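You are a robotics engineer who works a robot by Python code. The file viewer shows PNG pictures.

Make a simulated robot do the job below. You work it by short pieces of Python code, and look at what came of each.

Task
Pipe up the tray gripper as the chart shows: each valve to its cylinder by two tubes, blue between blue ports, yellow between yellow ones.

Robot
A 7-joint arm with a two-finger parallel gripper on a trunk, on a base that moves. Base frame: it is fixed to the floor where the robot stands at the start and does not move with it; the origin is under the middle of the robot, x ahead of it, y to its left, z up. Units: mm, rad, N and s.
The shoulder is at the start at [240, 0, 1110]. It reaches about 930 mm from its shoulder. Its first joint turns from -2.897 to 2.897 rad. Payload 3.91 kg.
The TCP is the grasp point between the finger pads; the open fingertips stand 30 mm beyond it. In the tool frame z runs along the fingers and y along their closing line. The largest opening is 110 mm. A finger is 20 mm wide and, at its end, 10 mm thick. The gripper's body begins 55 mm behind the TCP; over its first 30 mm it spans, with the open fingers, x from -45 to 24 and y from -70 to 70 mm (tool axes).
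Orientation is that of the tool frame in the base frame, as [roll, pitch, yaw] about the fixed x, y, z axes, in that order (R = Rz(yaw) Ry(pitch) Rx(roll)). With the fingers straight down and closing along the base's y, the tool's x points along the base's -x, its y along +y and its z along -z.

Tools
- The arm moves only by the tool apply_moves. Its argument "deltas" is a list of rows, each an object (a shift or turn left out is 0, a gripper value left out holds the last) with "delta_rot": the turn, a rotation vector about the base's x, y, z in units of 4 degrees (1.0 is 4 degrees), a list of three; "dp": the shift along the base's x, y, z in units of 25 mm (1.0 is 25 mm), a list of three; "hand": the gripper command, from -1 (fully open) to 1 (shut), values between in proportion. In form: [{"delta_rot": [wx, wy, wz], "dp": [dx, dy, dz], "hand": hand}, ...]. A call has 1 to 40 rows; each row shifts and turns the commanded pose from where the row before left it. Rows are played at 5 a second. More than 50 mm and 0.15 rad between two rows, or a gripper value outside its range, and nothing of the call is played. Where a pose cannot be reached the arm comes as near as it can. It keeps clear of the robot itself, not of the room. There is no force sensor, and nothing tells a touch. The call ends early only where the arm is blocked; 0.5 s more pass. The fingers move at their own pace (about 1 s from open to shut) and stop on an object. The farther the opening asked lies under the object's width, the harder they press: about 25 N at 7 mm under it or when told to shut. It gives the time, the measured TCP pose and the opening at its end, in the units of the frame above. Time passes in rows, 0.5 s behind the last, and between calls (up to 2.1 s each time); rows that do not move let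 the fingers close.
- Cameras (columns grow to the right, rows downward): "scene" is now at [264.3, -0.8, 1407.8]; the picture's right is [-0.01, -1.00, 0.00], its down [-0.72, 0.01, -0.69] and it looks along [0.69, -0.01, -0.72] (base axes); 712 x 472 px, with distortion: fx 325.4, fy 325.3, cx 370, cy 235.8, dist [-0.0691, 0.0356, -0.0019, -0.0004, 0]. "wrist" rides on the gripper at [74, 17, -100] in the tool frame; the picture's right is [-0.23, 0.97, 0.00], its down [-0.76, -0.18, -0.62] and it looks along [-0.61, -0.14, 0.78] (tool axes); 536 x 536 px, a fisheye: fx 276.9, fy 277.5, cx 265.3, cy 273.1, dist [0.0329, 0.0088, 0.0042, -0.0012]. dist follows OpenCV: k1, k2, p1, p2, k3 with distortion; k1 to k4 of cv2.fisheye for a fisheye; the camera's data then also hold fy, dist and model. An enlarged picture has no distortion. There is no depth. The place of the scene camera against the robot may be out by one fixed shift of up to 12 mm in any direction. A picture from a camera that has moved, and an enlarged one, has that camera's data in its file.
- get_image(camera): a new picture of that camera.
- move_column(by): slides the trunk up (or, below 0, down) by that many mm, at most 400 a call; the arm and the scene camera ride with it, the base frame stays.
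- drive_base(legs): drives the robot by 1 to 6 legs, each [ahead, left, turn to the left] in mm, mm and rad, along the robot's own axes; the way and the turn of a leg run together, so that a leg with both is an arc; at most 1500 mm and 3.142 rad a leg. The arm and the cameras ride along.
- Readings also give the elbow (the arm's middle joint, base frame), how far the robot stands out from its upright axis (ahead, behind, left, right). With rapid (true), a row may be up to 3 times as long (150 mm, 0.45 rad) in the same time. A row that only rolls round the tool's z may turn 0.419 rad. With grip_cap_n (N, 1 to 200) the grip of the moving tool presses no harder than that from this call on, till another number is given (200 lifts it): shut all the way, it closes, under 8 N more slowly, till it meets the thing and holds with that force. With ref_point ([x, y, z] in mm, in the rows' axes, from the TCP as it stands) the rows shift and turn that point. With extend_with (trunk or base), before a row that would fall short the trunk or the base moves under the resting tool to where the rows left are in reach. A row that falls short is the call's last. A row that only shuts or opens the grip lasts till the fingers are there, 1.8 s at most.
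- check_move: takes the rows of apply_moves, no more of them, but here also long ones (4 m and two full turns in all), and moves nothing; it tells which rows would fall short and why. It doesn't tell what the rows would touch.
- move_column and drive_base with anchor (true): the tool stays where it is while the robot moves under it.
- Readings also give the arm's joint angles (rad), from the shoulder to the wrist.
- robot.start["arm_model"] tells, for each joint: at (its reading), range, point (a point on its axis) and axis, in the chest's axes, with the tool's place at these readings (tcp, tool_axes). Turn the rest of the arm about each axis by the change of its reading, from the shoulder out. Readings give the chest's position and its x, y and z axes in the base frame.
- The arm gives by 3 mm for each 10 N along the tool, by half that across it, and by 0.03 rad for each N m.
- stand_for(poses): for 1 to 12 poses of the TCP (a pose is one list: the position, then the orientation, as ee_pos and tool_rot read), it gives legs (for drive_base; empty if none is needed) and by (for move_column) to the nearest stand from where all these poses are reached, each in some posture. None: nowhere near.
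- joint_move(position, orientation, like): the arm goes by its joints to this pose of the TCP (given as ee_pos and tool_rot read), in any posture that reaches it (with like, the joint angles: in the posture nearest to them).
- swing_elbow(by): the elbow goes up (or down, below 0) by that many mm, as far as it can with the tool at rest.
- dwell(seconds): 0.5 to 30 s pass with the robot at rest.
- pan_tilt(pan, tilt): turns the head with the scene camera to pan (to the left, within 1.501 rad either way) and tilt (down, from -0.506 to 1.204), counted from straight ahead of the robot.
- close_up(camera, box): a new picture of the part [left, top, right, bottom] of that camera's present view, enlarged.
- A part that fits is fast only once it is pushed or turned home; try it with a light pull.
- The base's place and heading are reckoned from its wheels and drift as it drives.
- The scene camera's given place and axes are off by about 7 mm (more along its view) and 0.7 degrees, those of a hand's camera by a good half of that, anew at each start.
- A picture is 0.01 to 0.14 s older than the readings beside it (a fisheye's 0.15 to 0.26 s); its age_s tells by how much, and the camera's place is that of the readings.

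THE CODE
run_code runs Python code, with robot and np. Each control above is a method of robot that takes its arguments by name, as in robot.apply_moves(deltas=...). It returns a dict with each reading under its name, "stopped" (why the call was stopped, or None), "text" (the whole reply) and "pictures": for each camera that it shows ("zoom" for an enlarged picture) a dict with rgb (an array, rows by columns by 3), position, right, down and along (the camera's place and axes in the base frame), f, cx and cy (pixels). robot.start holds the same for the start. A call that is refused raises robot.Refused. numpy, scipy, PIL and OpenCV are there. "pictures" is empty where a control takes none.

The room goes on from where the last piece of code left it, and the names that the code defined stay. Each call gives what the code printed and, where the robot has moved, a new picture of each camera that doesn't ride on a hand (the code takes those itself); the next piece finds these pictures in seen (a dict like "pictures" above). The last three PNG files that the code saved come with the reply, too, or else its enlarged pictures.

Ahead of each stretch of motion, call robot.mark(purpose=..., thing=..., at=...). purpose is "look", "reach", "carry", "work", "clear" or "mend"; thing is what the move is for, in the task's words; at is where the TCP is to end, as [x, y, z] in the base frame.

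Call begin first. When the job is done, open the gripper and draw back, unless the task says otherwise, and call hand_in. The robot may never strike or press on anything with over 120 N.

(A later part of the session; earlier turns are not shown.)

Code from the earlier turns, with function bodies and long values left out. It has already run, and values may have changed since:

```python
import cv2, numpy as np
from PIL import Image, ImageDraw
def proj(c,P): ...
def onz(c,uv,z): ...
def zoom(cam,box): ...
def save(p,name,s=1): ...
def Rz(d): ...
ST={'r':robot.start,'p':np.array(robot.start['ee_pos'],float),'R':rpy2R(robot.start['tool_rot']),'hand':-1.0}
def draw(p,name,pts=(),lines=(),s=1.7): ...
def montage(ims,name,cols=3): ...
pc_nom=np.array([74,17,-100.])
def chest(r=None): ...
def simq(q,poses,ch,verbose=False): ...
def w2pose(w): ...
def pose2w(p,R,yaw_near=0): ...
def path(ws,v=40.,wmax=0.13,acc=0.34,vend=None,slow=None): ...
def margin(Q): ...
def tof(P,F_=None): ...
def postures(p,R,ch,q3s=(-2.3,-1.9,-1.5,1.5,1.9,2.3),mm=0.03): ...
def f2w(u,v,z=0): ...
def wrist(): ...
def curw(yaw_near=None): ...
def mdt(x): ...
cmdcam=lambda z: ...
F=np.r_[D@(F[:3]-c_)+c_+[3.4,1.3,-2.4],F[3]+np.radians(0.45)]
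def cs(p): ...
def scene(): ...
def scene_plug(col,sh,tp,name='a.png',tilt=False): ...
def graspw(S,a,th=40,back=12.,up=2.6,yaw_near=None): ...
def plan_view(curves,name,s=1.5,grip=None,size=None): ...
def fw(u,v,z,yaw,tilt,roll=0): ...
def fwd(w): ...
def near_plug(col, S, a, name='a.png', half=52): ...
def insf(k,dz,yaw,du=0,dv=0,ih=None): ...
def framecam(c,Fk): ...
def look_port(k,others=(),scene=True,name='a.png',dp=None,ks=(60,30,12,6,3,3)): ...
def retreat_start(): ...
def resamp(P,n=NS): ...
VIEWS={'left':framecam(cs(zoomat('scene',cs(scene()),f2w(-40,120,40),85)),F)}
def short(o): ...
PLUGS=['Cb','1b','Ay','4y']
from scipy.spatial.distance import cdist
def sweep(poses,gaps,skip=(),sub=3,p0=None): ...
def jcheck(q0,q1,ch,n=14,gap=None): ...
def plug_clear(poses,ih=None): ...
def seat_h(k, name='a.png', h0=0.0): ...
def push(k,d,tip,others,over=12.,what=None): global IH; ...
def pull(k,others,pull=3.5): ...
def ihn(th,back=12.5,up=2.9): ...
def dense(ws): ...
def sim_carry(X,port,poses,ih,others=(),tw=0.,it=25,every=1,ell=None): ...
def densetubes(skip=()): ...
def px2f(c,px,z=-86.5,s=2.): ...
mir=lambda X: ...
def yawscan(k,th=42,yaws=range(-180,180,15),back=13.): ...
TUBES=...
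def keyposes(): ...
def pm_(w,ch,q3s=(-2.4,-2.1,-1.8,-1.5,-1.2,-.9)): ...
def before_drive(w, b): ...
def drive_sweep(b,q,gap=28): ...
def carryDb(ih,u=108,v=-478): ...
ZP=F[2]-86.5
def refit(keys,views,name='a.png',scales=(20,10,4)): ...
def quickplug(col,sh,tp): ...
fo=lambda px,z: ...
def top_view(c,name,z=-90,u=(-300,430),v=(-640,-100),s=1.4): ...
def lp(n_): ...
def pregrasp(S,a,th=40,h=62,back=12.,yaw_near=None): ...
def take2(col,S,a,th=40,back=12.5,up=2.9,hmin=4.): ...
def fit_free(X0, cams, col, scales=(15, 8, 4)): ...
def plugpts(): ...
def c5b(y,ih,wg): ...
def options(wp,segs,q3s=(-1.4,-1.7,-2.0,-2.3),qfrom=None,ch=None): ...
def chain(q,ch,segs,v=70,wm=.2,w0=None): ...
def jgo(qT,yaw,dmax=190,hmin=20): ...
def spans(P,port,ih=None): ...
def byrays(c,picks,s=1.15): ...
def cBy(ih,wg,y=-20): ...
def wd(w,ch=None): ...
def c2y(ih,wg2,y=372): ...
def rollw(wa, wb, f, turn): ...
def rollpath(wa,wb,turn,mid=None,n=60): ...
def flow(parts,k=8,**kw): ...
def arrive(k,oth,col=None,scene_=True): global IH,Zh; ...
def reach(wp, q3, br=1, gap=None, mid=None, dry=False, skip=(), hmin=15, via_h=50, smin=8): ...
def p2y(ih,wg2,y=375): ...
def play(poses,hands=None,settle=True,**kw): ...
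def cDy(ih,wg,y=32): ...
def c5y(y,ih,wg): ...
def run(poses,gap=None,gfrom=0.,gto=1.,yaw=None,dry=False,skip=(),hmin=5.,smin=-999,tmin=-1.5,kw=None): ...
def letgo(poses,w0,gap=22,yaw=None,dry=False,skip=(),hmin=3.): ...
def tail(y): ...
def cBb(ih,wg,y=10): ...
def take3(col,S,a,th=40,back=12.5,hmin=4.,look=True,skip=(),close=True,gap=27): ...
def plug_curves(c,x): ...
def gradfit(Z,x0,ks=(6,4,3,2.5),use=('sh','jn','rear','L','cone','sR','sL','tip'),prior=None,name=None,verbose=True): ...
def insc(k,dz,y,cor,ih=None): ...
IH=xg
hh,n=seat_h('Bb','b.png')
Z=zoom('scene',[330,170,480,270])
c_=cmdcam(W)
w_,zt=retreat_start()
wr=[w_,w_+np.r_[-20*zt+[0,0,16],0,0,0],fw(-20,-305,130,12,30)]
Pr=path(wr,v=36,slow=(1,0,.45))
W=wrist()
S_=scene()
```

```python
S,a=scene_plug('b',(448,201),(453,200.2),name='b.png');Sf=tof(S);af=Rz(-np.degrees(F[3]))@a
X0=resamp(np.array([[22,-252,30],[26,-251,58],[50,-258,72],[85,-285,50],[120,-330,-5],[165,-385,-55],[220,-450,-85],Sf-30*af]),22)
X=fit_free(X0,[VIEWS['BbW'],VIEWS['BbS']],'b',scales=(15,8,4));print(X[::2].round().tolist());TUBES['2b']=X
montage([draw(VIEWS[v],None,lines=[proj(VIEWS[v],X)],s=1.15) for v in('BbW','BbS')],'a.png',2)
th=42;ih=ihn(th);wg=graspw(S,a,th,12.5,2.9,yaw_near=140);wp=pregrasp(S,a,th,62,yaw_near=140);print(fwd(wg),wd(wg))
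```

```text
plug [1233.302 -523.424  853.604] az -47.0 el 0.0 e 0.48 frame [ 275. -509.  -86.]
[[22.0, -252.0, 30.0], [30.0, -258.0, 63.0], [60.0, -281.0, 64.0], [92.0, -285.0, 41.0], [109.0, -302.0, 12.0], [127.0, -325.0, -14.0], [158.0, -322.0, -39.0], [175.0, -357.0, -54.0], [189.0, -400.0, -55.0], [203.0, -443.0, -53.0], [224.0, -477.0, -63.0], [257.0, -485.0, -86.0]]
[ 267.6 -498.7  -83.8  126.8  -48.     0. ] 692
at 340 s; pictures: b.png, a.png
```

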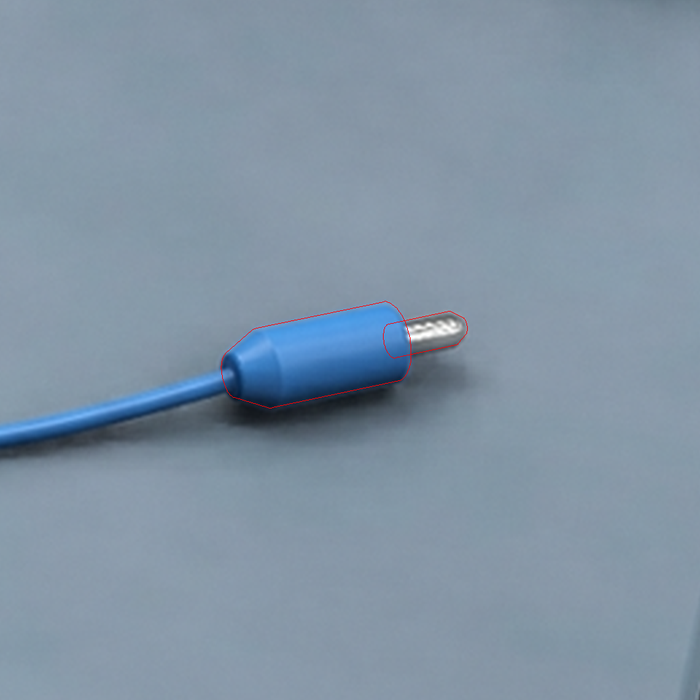

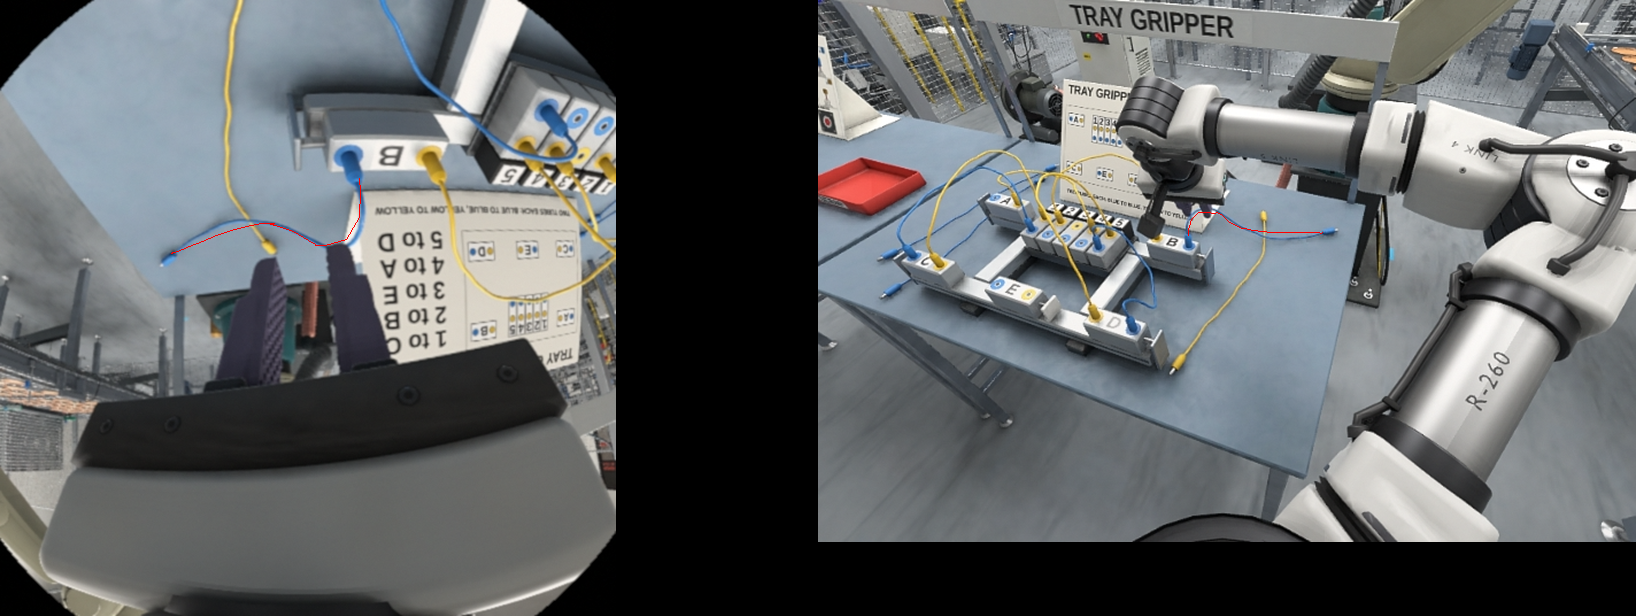

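```python
def p2b(ih,wg2,y=365,mid=(135,-110,265),b0=(30,0,175),a3=(185,-290,255)):
    u,v,_,y0,t0=fwd(wg2)[:5];A=[wg2,fw(u-10,v+14,-35,y0,t0+2),fw(205,-420,120,y0+18,-44),fw(*a3,180,-38)];B=[fw(*b0,y-10,38),insf('2b',90,y-4,14,-3,ih),insf('2b',48,y,1,0,ih),insf('2b',26,y,ih=ih)]
    return flow([dense(A),rollpath(A[-1],B[0],+1,f2w(*mid)),dense(B)],v=44,wmax=.148,acc=.36)
q=np.array(ST['r']['joint angles']);oth_=densetubes(('2b',))+plugpts();cur=[]
th=41;ih=ihn(th);wg=graspw(S,a,th,12.5,2.9,yaw_near=140);wp=pregrasp(S,a,th,62,yaw_near=140)
qs=[q0 for q0 in postures(*w2pose(wp),chest(),(-1.4,-1.7,-2.0,-2.3),0.03) if q0[5]>0]
for q0 in qs:
    j=jcheck(q,q0,chest(),gap=22);o,qg=chain(q0,chest(),[('g',[wg])],w0=wp);P=p2b(ih,wg);Q,E=simq(qg,P,chest());print(q0.round(2),j['dev'],j['hand'],j['tubes'],short(o),len(P),E.max().round(1),margin(Q).min(0).round(2),Q[-1].round(2))
for y,col in ((360,(255,0,0)),(380,(0,150,0))):
    P=p2b(ih,wg,y);out,tw=sim_carry(TUBES['2b'],'Bb',P,ih,oth_);print(y,'tw %.0f'%np.degrees(tw),out[-1][::3].round().astype(int).tolist());cur.append((out[-1],col))
print(spans(P,'Bb',ih));print([round(wd(pose2w(p,R))) for p,R in P[::2]]);print(sweep(P,13,('2b',),p0=P[0]))
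plan_view(cur+[(X,(120,120,120)) for k,X in TUBES.items() if k!='2b'],'a.png',s=1.0);
```

```text
[ 0.51  1.35 -1.4   0.91 -2.7   1.64  1.64] 105 ((107.5, 'tip', 'plug Bb', 0), 62.7, (39, 'tip', '2b', 23)) (40, 'finger', '2b') g:0/0.13(J5)/0.5/67/0.1 37 0.0 [2.24 0.3  0.88 0.7  0.14 0.18 1.32] [-0.18  1.65 -1.69  1.15 -2.17  1.52 -1.51]
[ 0.51  1.5  -1.7   0.91 -2.4   1.56  1.76] 70 ((100.9, 'tip', 'plug Bb', 1), 62.6, (39, 'tip', '2b', 23)) (40, 'finger', '2b') g:0/0.43(J5)/0.5/67/0.1 37 0.0 [2.2  0.22 0.74 0.7  0.44 0.32 1.23] [-0.2   1.74 -1.83  1.15 -2.03  1.45 -1.46]
[ 0.47  1.64 -2.    0.91 -2.1   1.45  1.85] 47 ((87.9, 'tip', 'plug Bb', 3), 62.6, (38, 'body', '2b', 11)) (39, 'body', '2b') g:0/0.60(J6)/0.5/67/0.1 37 0.0 [2.21 0.13 0.54 0.7  0.73 0.49 1.14] [-0.22  1.81 -1.96  1.15 -1.91  1.37 -1.43]
[ 0.39  1.76 -2.3   0.91 -1.82  1.32  1.91] 52 ((59.9, 'tip', 'pB', 7), 47.5, (11, 'tip', '2b', 17)) (14, 'finger', '2b') g:0/0.72(J6)/0.4/67/0.1 37 0.0 [2.25 0.01 0.24 0.7  1.01 0.53 1.09] [-0.25  1.87 -2.06  1.15 -1.82  1.31 -1.41]
360 tw 24 [[22, -252, 30], [-3, -237, 77], [-47, -202, 89], [-84, -158, 88], [-103, -103, 92], [-98, -47, 105], [-73, 4, 108], [-45, 39, 75]]
380 tw 22 [[22, -252, 30], [40, -230, 78], [69, -182, 92], [83, -126, 90], [73, -70, 94], [43, -22, 106], [-1, 16, 108], [-39, 40, 75]]
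[344, 329, 306, 284, 265, 251, 244, 243, 248, 258, 268, 272, 274, 276, 279, 281, 284, 286, 289, 291, 293, 295, 297, 298, 299, 300, 300, 300, 300, 300, 300, 300, 301, 305, 307, 305, 303, 302]
[688, 668, 629, 602, 605, 627, 644, 656, 666, 674, 679, 681, 682, 679, 675, 668, 656, 630, 613]
((22.3, 'tip', 'plug 1b', 37), 11.3, (13, 'body', '5y', 34))
at 340 s; pictures: a.png
```

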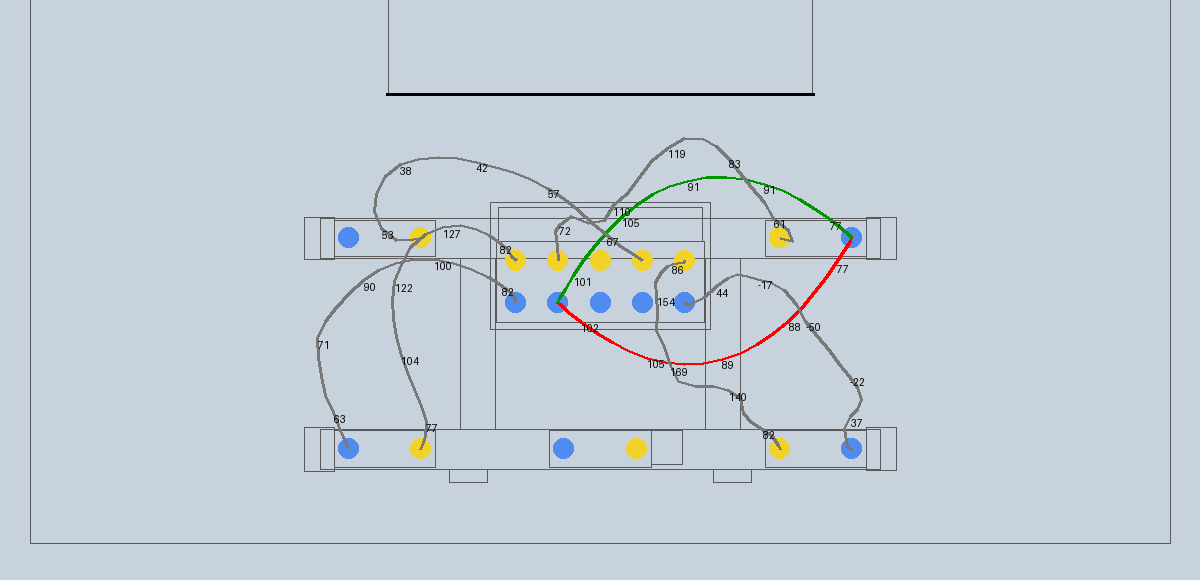

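```python
P=p2b(ih,wg,372,mid=(145,-90,255),b0=(50,25,162));out,tw=sim_carry(TUBES['2b'],'Bb',P,ih,oth_);print(out[-1][::3].round().astype(int).tolist(),spans(P,'Bb',ih)[::2],max(round(wd(pose2w(p,R))) for p,R in P),sweep(P,13,('2b',),p0=P[0]))
qT=[q0 for q0 in postures(*w2pose(wp),chest(),(-1.9,),0.03) if q0[5]>0][0]
robot.mark(purpose='reach',thing="free plug of cylinder B's blue tube",at=[float(v) for v in w2pose(wg)[0]])
r=jgo(qT,fwd(wp)[3])
S2,a2=near_plug('b',S,a,name='c.png')
```

```text
[[22, -252, 30], [41, -231, 78], [70, -183, 92], [83, -127, 90], [73, -70, 94], [43, -22, 105], [-1, 15, 108], [-39, 40, 75]] [344, 306, 264, 244, 249, 268, 273, 278, 285, 292, 298, 304, 308, 312, 314, 315, 312, 305, 302] 711 ((21.3, 'tip', 'plug 1b', 36), 11.4, (23, 'tip', '1b', 36))
{'dev': 53, 'sink': 0, 'tubes': (40, 'finger', '2b'), 'hand': ((92.8, 'tip', 'plug Bb', 2), 62.6, (39, 'tip', '2b', 23)), 'len': 383, 'arm': 127}
t 344.3 pos [1201.6, -489.0, 939.5] rot [-3.134, -0.853, -0.826] gap 21.9 q [0.497, 1.597, -1.897, 0.929, -2.201, 1.491, 1.831] elbow [840.9, -618.4, 1153.7] chest [388.7, -686.3, 1155.0] stopped None
   wanted [ 0.489  1.593 -1.9    0.914 -2.2    1.489  1.824] err [0.209 0.32  1.52 ]
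plug [1234.117 -522.041  853.518] az -46.7 el -0.7 e 0.09 n 179 frame [ 276. -507.  -87.]
at 344 s; pictures: scene, c.png
```

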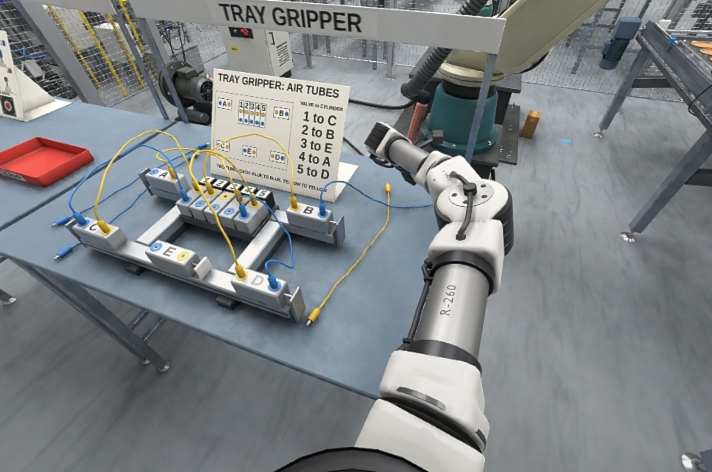

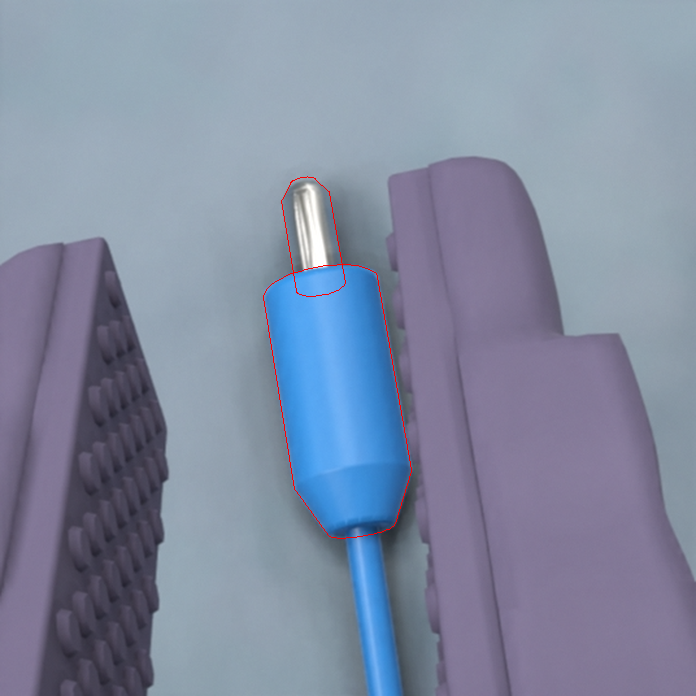

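```python
x=take3('b',S2,a2,th,look=False)
Zb=zoom('wrist',[215,180,315,280]);xg=gradfit(Zb,IH,ks=(6,4,3,2.5),use=('sh','jn','cone','sR','sL'),name='c.png')
```

```text
rows 7 | sim err 0.0 marg [2.38 0.58 0.63 0.75 0.62 0.52 1.17] end [ 0.44  1.49 -1.93  0.78 -2.24  1.39  1.83] 
  hand (114.9, 'tip', 'post2', 6) table 0.7 tubes (-1, 'finger', '2b', 6) | arm 67 ('flange', 'table') tubes (-1, 'finger', '2b') | every row is in reach
t 345.9 pos [1209.5, -497.1, 878.0] rot [-3.138, -0.854, -0.827] gap 26.7 q [0.45, 1.496, -1.932, 0.799, -2.238, 1.396, 1.836] elbow [837.1, -605.7, 1116.6] chest [388.5, -686.3, 1155.1] stopped None
   err [-0.821 -0.43   1.935] [ 0.143 -0.052 -0.541]
in hand: shoulder [ 4.33  -0.081 43.473] angle 40.49 side -0.55 | tips 13.1 behind shoulder, axis 5.5 below tips, y at grip 0.09 e 0.19 303
corner z 850.8 last tweak [ 0.     0.    -0.971]
t 346.8 pos [1209.1, -497.6, 877.9] rot [3.141, -0.855, -0.814] gap 12.5 q [0.454, 1.496, -1.936, 0.805, -2.239, 1.396, 1.834] elbow [835.8, -605.0, 1116.3] chest [388.2, -686.3, 1155.1] stopped None
in hand: shoulder [ 5.83  -0.217 41.991] angle 40.96 side 0.28 | tips 12.9 behind shoulder, axis 3.5 below tips, y at grip -0.30 e 0.25 145
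grad: shoulder [ 6.195 -0.144 41.151] angle 39.9 side 0.1 | behind 12.5 below 2.4 y -0.17 tip [14.859 -0.125 51.504] {'sh': (24, -0.1), 'jn': (20, -0.1), 'cone': (8, 0.1), 'sR': (9, -0.2), 'sL': (10, 0.5)}
at 347 s; pictures: scene, a.png, b.png, c.png
```

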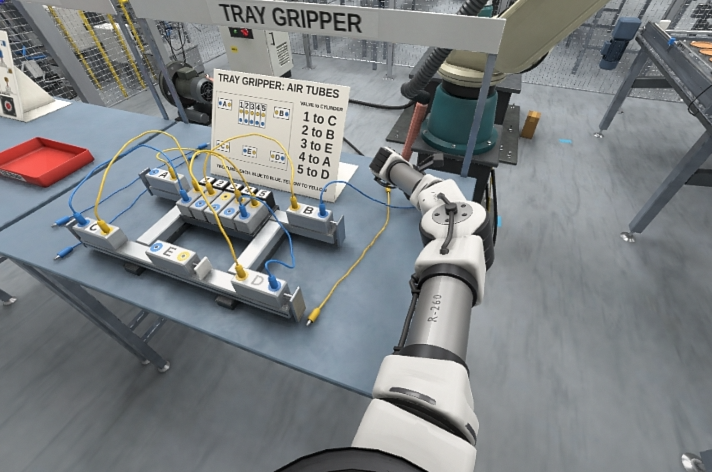

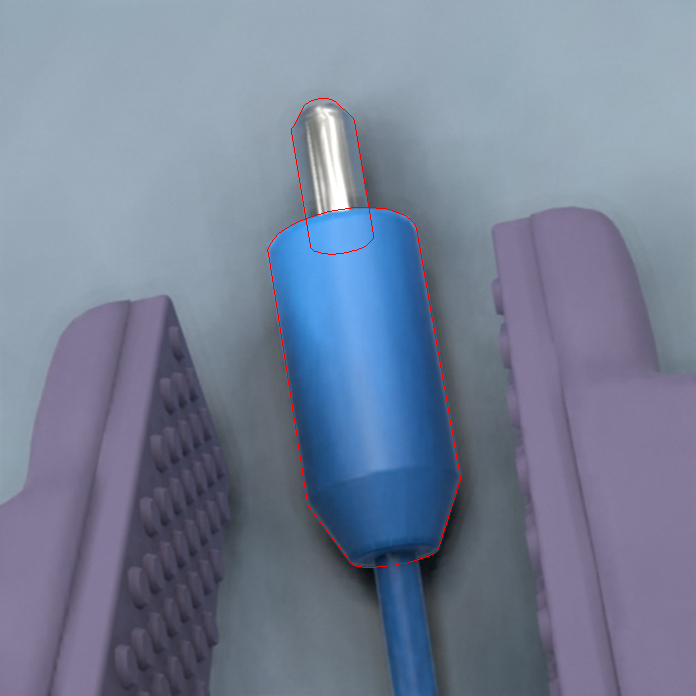

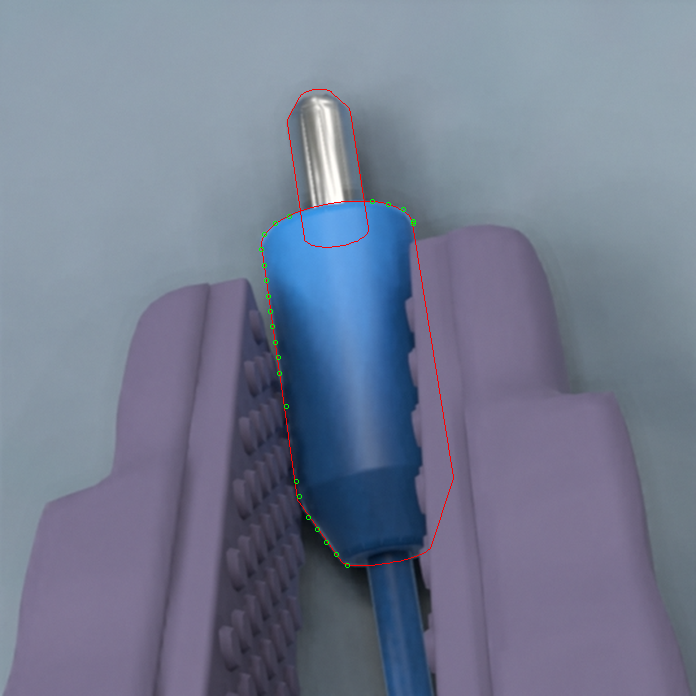

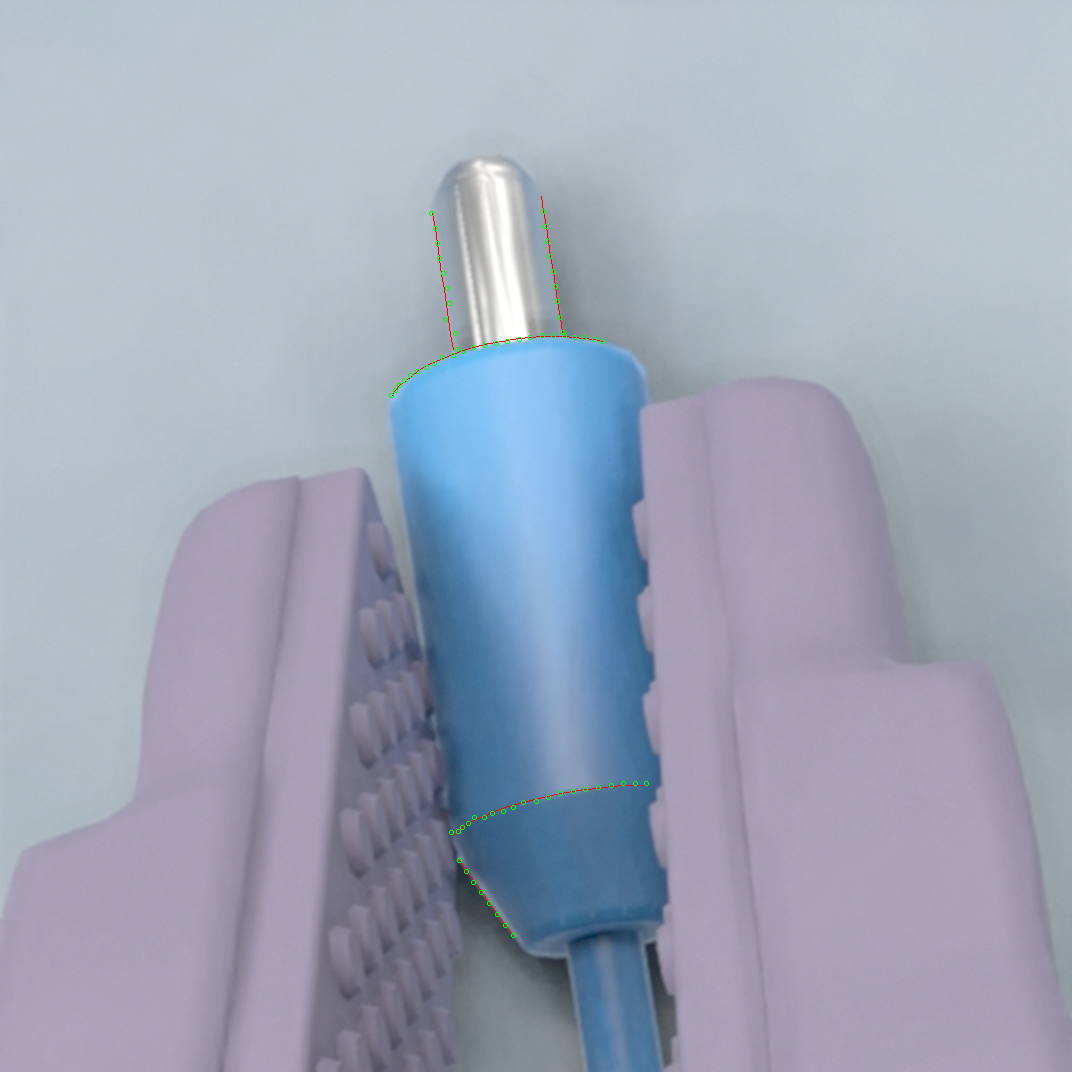

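```python
def gfit(x0,ang=None,sig=.7,name='c.png',use=('sh','jn','cone','sR','sL'),ks=(6,4,3,2.5),dsig=None):
    ang=x0[3] if ang is None else ang;d0=np.linalg.norm(x0[:3]-pc_nom)
    Zb=zoom('wrist',[215,180,315,280]);return gradfit(Zb,x0,ks=ks,use=use,name=name,prior=lambda x:np.array([(x[3]-ang)/np.radians(sig)*.6,0 if dsig is None else (np.linalg.norm(x[:3]-pc_nom)-d0)/dsig*.6]))
xs=[gfit(IH,np.radians(41.),.3) for _ in range(2)];IH=np.mean(xs,0);print(IH)
wg=curw();y=370;P=p2b(IH,wg,y,mid=(138,-92,255),b0=(44,22,162));print(spans(P,'Bb')[::2],max(round(wd(pose2w(p,R))) for p,R in P),plug_clear(P[2:]))
St,at=mdt(IH);print([round(float(min(cdist(tof(np.array([p+R@(St+t*at) for t in(13,0,-15)])),resamp(X,80)).min() for k,X in TUBES.items() if k!='2b'))) for p,R in P[20:]])
Q=run(P,yaw=y,dry=True,skip=('2b',))
```

```text
grad: shoulder [ 6.112 -0.183 41.429] angle 40.4 side 0.2 | behind 12.7 below 2.8 y -0.23 tip [14.863 -0.143 51.709] {'sh': (24, -0.0), 'jn': (20, -0.2), 'cone': (8, 0.2), 'sR': (9, -0.2), 'sL': (10, 0.7)}
grad: shoulder [ 6.068 -0.196 41.57 ] angle 40.6 side 0.2 | behind 12.7 below 2.9 y -0.27 tip [14.855 -0.138 51.819] {'sh': (24, 0.0), 'jn': (19, -0.4), 'cone': (8, 0.2), 'sR': (9, -0.1), 'sL': (10, 0.6)}
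[ 6.09  -0.189 41.5    0.707  0.004]
[345, 307, 265, 245, 248, 268, 272, 276, 282, 288, 294, 300, 304, 308, 310, 312, 310, 305, 302] 708 (np.float64(12.5), 'valves', 34)
[130, 121, 113, 106, 98, 91, 83, 75, 68, 60, 52, 45, 42, 55, 41, 41, 42]
rows 37 | sim err 0.1 marg [2.2  0.18 0.64 0.57 0.63 0.44 1.18] end [-0.17  1.79 -1.9   1.21 -1.96  1.35 -1.5 ] 
  hand (21.7, 'tip', 'plug 1b', 36) table 3.3 tubes (24, 'tip', '1b', 36) | arm 77 ('flange', 'table') tubes (19, 'finger', '1b') | every row is in reach
at 347 s; pictures: scene, c.png
```

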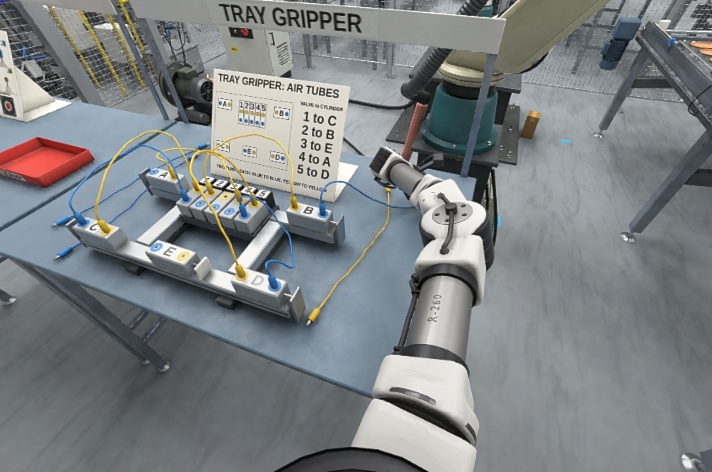

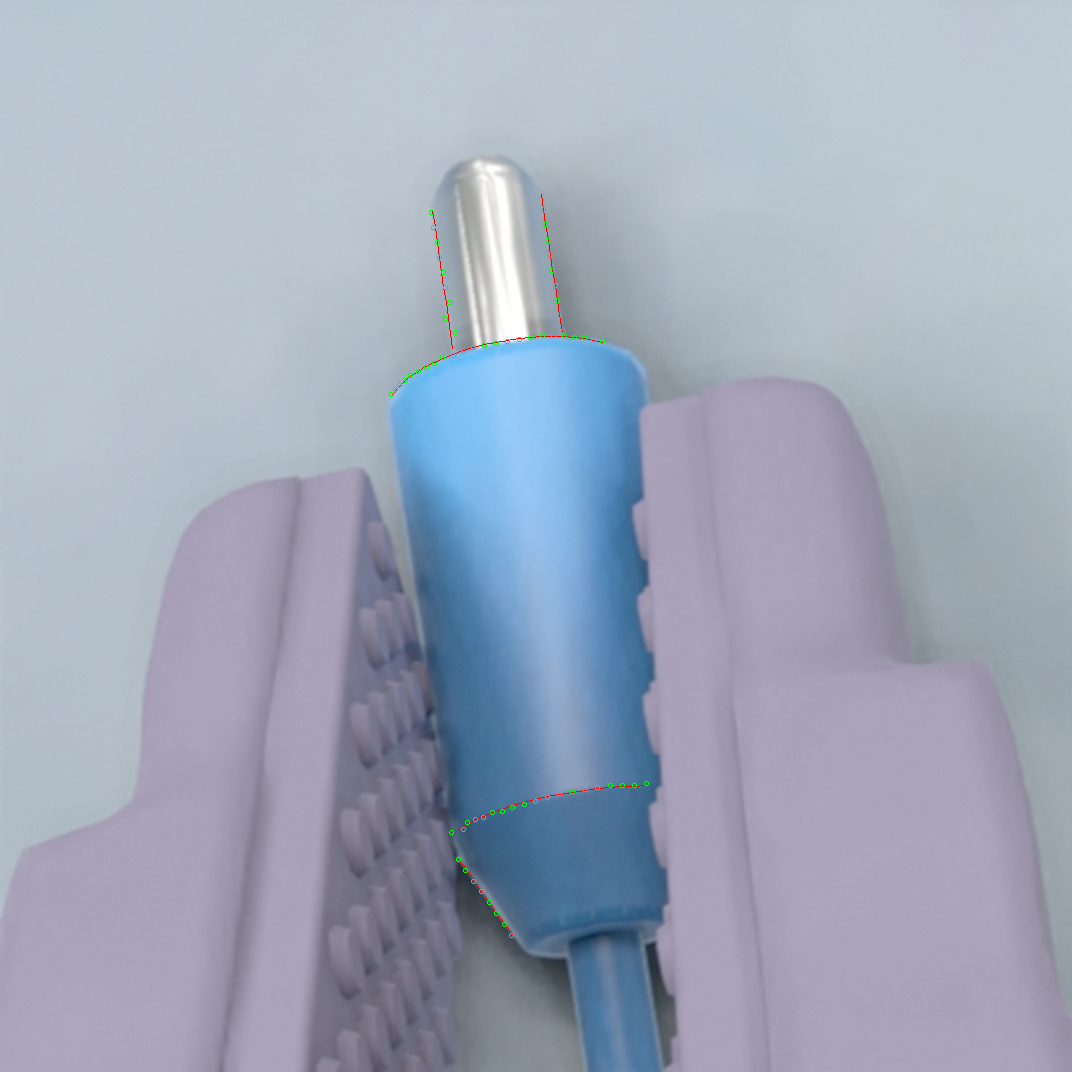

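```python
def arrive2(k,oth,scene_=True,use=('sh','jn','cone','sR','sL')):
    global IH
    IH=gfit(IH,IH[3],1.0,name='b.png',use=use,dsig=.4);ST['off']=np.zeros(3);d,tip,Zh=look_port(k,oth,scene=scene_);return d,tip
robot.mark(purpose='carry',thing="blue tube's second plug to valve 2's blue port",at=[float(v) for v in P[-1][0]])
r=run(P,yaw=y-360,skip=('2b',))
oth=('3b','4b','3y','1b');d,tip=arrive2('2b',oth);save(wrist(),'c.png',1.4)
```

```text
rows 37 | sim err 0.1 marg [2.2  0.18 0.64 0.57 0.63 0.44 1.18] end [-0.17  1.79 -1.9   1.21 -1.96  1.35 -1.5 ] 
  hand (21.7, 'tip', 'plug 1b', 36) table 3.3 tubes (24, 'tip', '1b', 36) | arm 77 ('flange', 'table') tubes (19, 'finger', '1b') | every row is in reach
t 354.9 pos [837.1, -16.7, 1001.5] rot [-3.132, 0.706, -2.854] gap 12.2 q [-0.166, 1.78, -1.871, 1.206, -1.984, 1.374, -1.51] elbow [746.5, -408.3, 1217.4] chest [389.9, -686.6, 1154.7] stopped None
   err [-0.029 -0.893 -0.112] [-0.218 -0.005 -0.058]
grad: shoulder [ 6.308 -0.305 41.354] angle 40.9 side -0.3 | behind 12.7 below 2.7 y -0.21 tip [15.15  -0.375 51.555] {'sh': (24, -0.0), 'jn': (19, -0.2), 'cone': (8, -0.1), 'sR': (10, 0.7), 'sL': (10, -0.3)}
pnp [ 4.073  0.653  0.824  0.005 -0.012  0.001] [('2b', 110, 0.32), ('3b', 110, 0.45), ('4b', 110, 0.32), ('3y', 111, 0.55), ('1b', 85, 0.23)]
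shoulder - port [ 0.128  2.204 26.108] tip [-0.02   2.035 12.616] | tool - commanded [0.515 2.695 0.252]
at 355 s; pictures: scene, b.png, a.png, c.png
```

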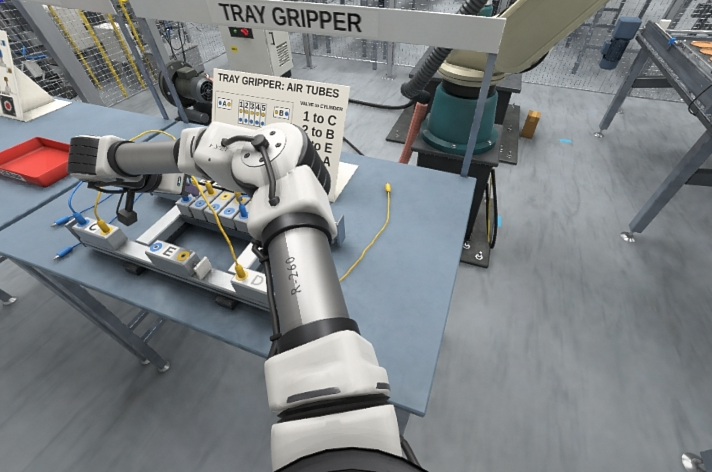

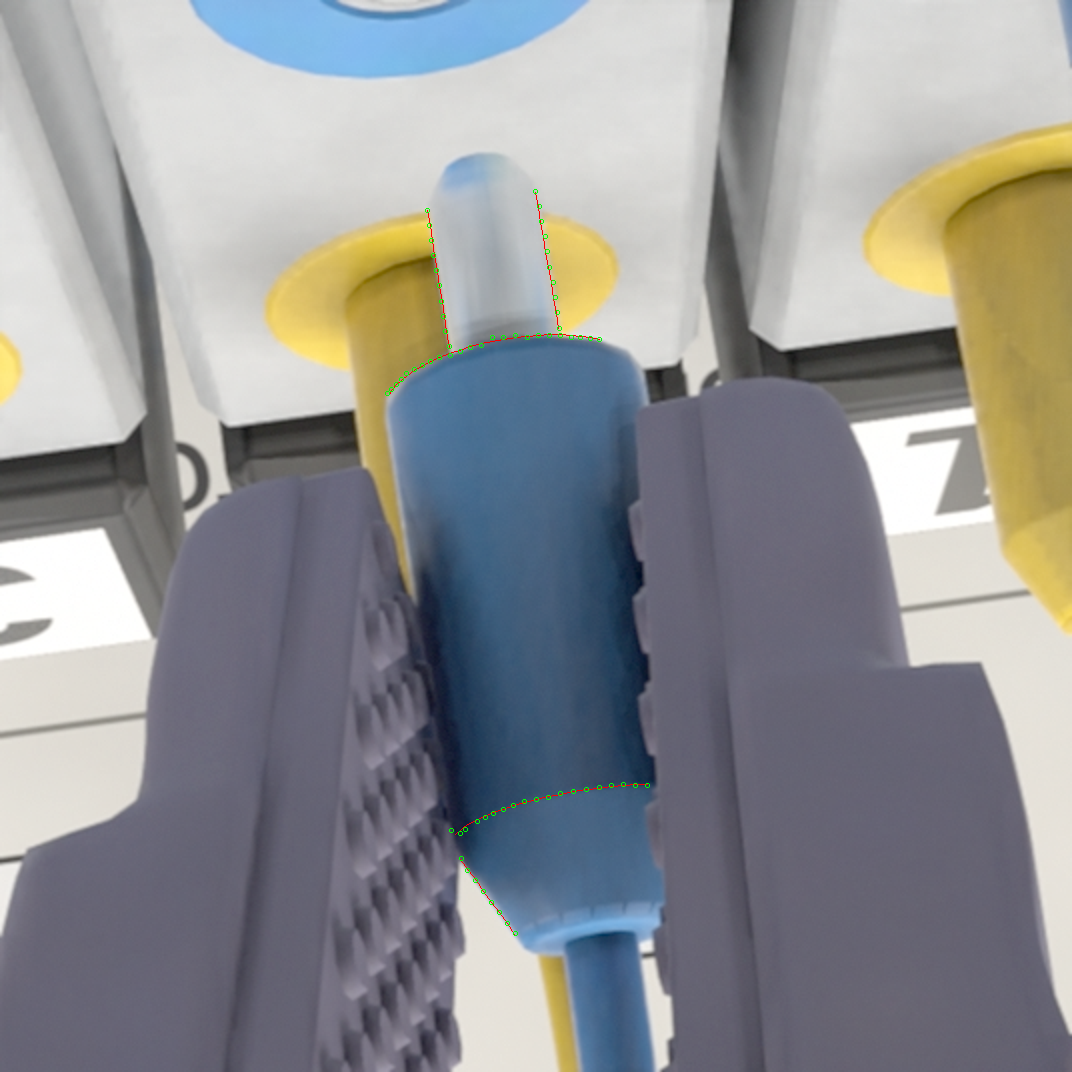

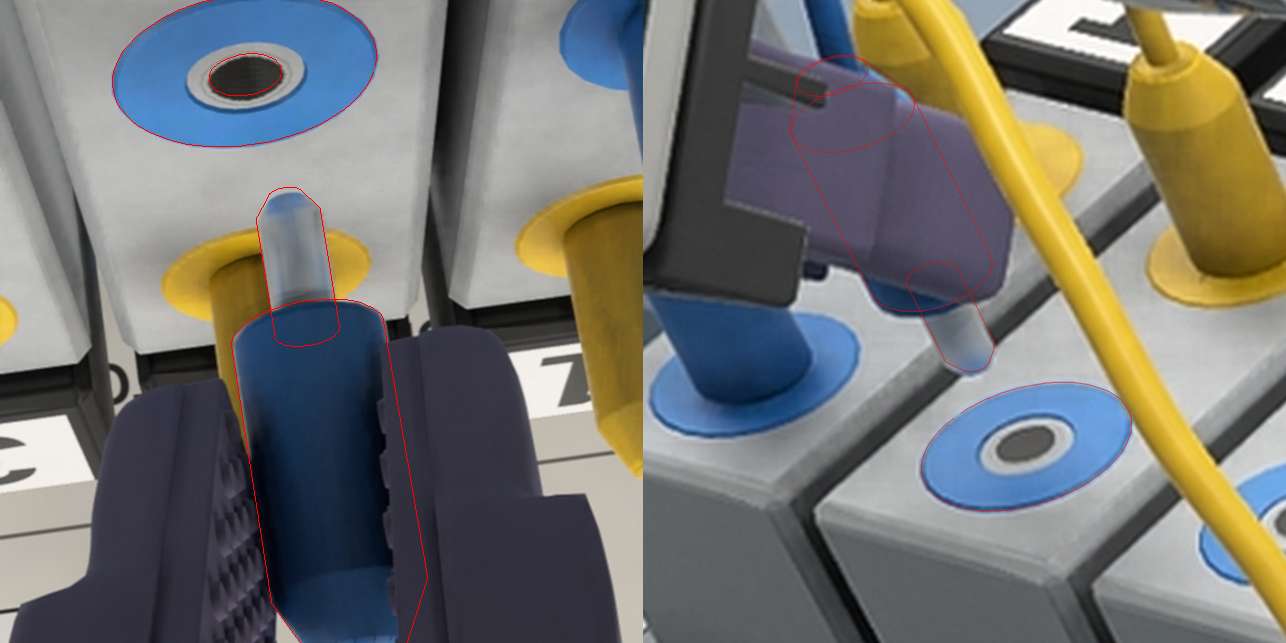

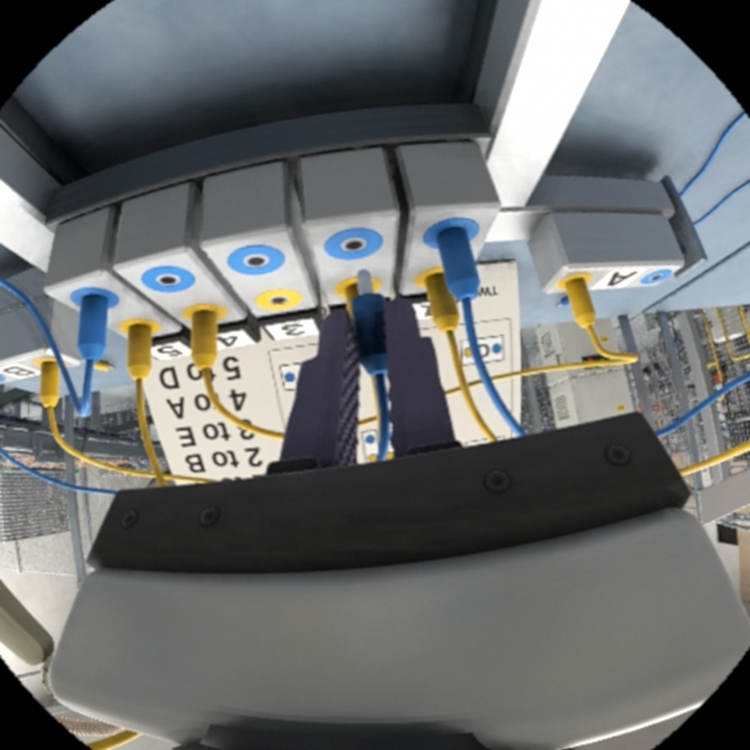

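```python
hh=push('2b',d,tip,oth,over=12,what="blue tube's second plug into valve 2's blue port")
if abs(hh)<0.9: pull('2b',oth)
```

```text
tilt fix 1.0 hand (17.7, 'tip', 'plug 1b', 2) (21, 'tip', '1b', 0)
t 356.6 pos [836.6, -19.2, 975.1] rot [3.133, 0.738, -2.868] gap 12.3 q [-0.164, 1.747, -1.908, 1.232, -2.044, 1.344, -1.438] elbow [749.7, -407.8, 1206.4] chest [388.6, -688.1, 1154.0] stopped None
   err [-0.012 -0.747 11.907] [ 0.326 -0.918 -0.178]
pnp [ 0.909 -1.376 -0.577 -0.008 -0.009  0.008] [('2b', 46, 0.33), ('3b', 111, 0.43), ('4b', 110, 0.45), ('3y', 98, 1.03), ('1b', 84, 0.27)]
shoulder - port [-0.176  0.04  -0.008] tip [ -0.012   0.16  -13.5  ] | tool - commanded [-0.095  2.443 11.933]
plug stands 0.32 over the port (e 0.33 n 133)
t 357.4 pos [837.1, -18.2, 975.5] rot [-3.139, 0.712, -2.861] gap 12.2 q [-0.162, 1.752, -1.897, 1.225, -2.016, 1.349, -1.464] elbow [749.0, -405.8, 1206.8] chest [388.4, -686.3, 1153.0] stopped None
   err [ 0.488  0.253 -3.193] [-0.545  0.382 -0.199]
pnp [ 1.869  0.931 -0.15   0.007 -0.014 -0.001] [('2b', 45, 0.3), ('3b', 111, 0.44), ('4b', 111, 0.44), ('3y', 99, 0.97), ('1b', 83, 0.3)]
shoulder - port [-0.248 -0.02   0.018] tip [ -0.279  -0.049 -13.476] | tool - commanded [ 0.338  2.787 -3.162]
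plug stands -0.03 over the port (e 0.36 n 127)
HOLDS | pull taken up 3.4 mm
at 357 s; pictures: scene, a.png, b.png
```

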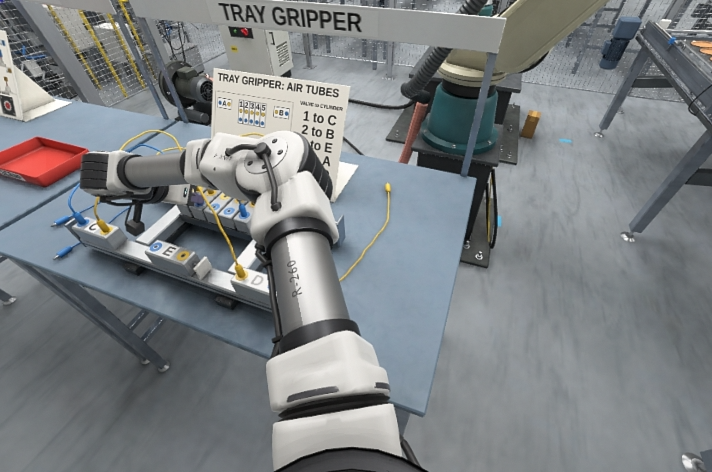

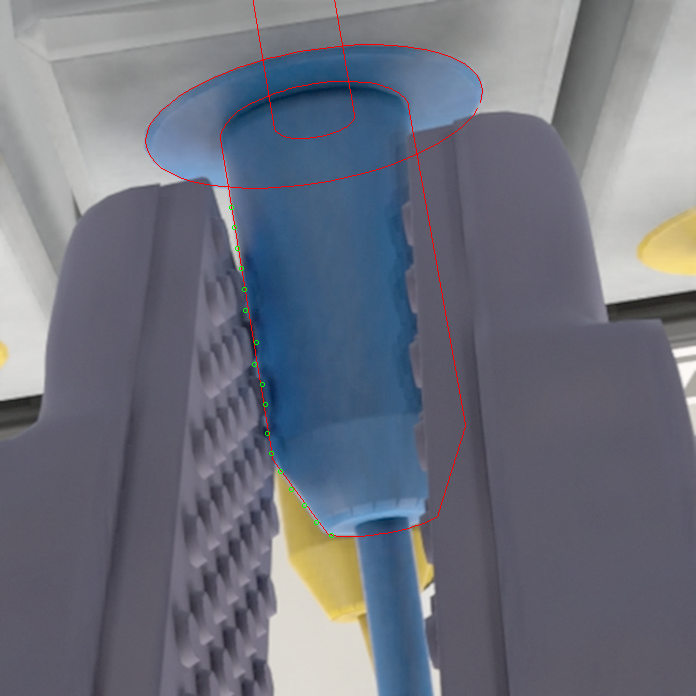

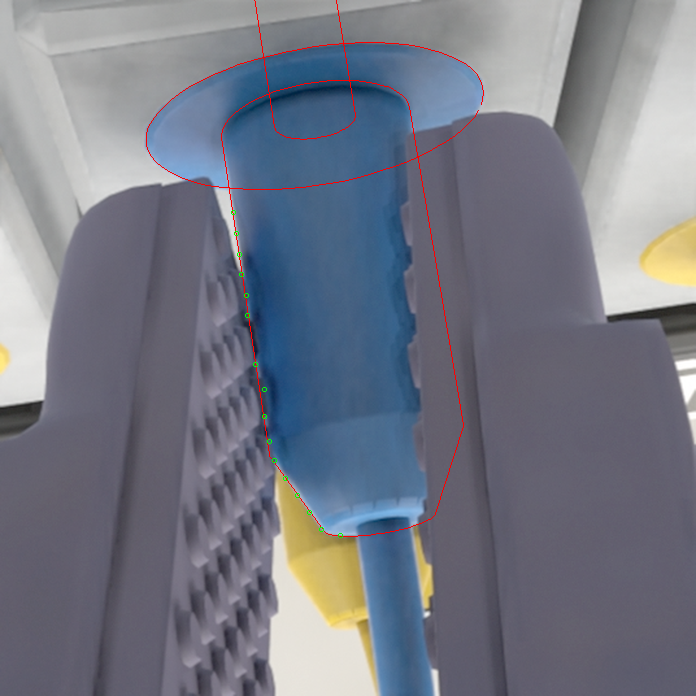

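```python
TUBES['2b']=resamp(np.array([[22,-252,30],[32,-245,68],[50,-210,108],[62,-150,135],[55,-80,148],[30,-20,135],[-10,20,105],[-36,39,65],[-42,42,30]]),22)
cz=VIEWS['5yZ2']
for k in ('Ab','4b','3y','3b','Ey','Eb'): yawscan(k,42,range(-180,180,10))
Z=zoom('scene',[40,190,160,280]);save(Z,'a.png',1.3)
c_=VIEWS['BbS'];im=Image.fromarray(c_['rgb']).crop((40,120,260,280)).resize((1320,960),Image.BICUBIC);im.save('b.png')
print({k:v[::3].round().astype(int).tolist() for k,v in TUBES.items() if k in('1b','1y','4y')})
```

```text
Ab 42 -180:1/19 -170:4/20 -160:8/21 -150:12/24 -140:16/26 -130:16/28 -120:17/31 -110:19/31 -100:20/29 -90:22/29 -80:22/28 -70:13/25 -60:3/23 -50:-1/20 -40:1/15 -30:0/10 -20:0/6 -10:-1/4 0:-1/1 10:0/2 20:-2/3 30:-1/1 40:-1/1 50:0/2 60:0/1 70:-1/-1 80:-1/0 90:0/2 100:0/1 110:0/1 120:-1/1 130:0/2 140:0/6 150:0/17 160:1/18 170:0/18
4b 42 -180:-1/0 -120:0/2 -110:0/2 -100:-1/3 -90:1/4 -80:0/17 -70:2/20 -60:-2/23 -50:4/24 -40:13/18 -30:24/8 -20:12/1 -10:4/-1 0:4/0 10:5/0 20:6/-1 30:6/0 90:2/0
3y 42 -180:-1/-1 -170:0/-1 -160:0/1 -150:-2/-1 -90:1/0 -30:0/0 -20:-1/-1 -10:3/-1 0:9/-1 10:9/1 20:8/0 30:3/2 90:-1/-1 150:-1/0 160:-1/0 170:0/0
3b 42 -180:-1/-1 -170:0/0 -160:1/0 -150:-1/1 -90:0/1 -30:10/17 -20:13/18 -10:15/18 0:18/11 10:15/1 20:18/1 30:12/-1 40:8/1 50:4/0 60:0/-1 70:1/0 80:1/0 90:1/0 100:0/1 110:-1/-1 120:0/0 130:-1/0 140:1/0 150:-1/0 160:0/1 170:-1/1
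Ey 42 -180:3/0 -170:12/0 -160:4/3 -150:1/14 -140:3/22 -130:11/35 -120:32/40 -110:40/40 -100:34/40 -90:28/40 -80:25/40 -70:40/40 -60:40/40 -50:40/40 -40:40/40 -30:40/40 -20:40/40 -10:40/40 0:40/40 10:40/40 20:40/40 30:40/40 40:40/40 50:37/40 60:24/28 70:6/17 80:2/13 90:2/3 100:0/2 110:2/1 120:0/-1 130:1/2 140:3/0 150:3/-1 160:2/-1 170:0/1
Eb 42 -180:1/10 -170:1/7 -160:0/22 -150:1/20 -140:13/24 -130:23/33 -120:11/15 -110:1/4 -100:1/4 -90:0/19 -80:1/35 -70:16/40 -60:31/40 -50:40/40 -40:40/40 -30:40/40 -20:40/40 -10:40/40 0:40/40 10:40/40 20:40/40 30:40/40 40:40/40 50:40/40 60:40/40 70:40/40 80:39/29 90:26/14 100:11/8 110:8/2 120:16/1 130:16/1 140:16/0 150:13/0 160:27/1 170:18/16
{'1b': [[-189, 252, 30], [-153, 266, 64], [-98, 281, 68], [-47, 263, 81], [-10, 221, 97], [0, 166, 101], [-17, 112, 93], [-39, 85, 49]], '4y': [[22, 180, 30], [31, 218, 54], [83, 214, 41], [103, 162, 40], [93, 105, 45], [72, 52, 57], [37, 7, 68], [7, -30, 43]], '1y': [[-189, 180, 30], [-162, 174, 78], [-113, 192, 100], [-59, 207, 112], [-4, 199, 126], [32, 157, 127], [24, 111, 97], [3, 89, 48]]}
at 357 s; pictures: a.png, b.png
```

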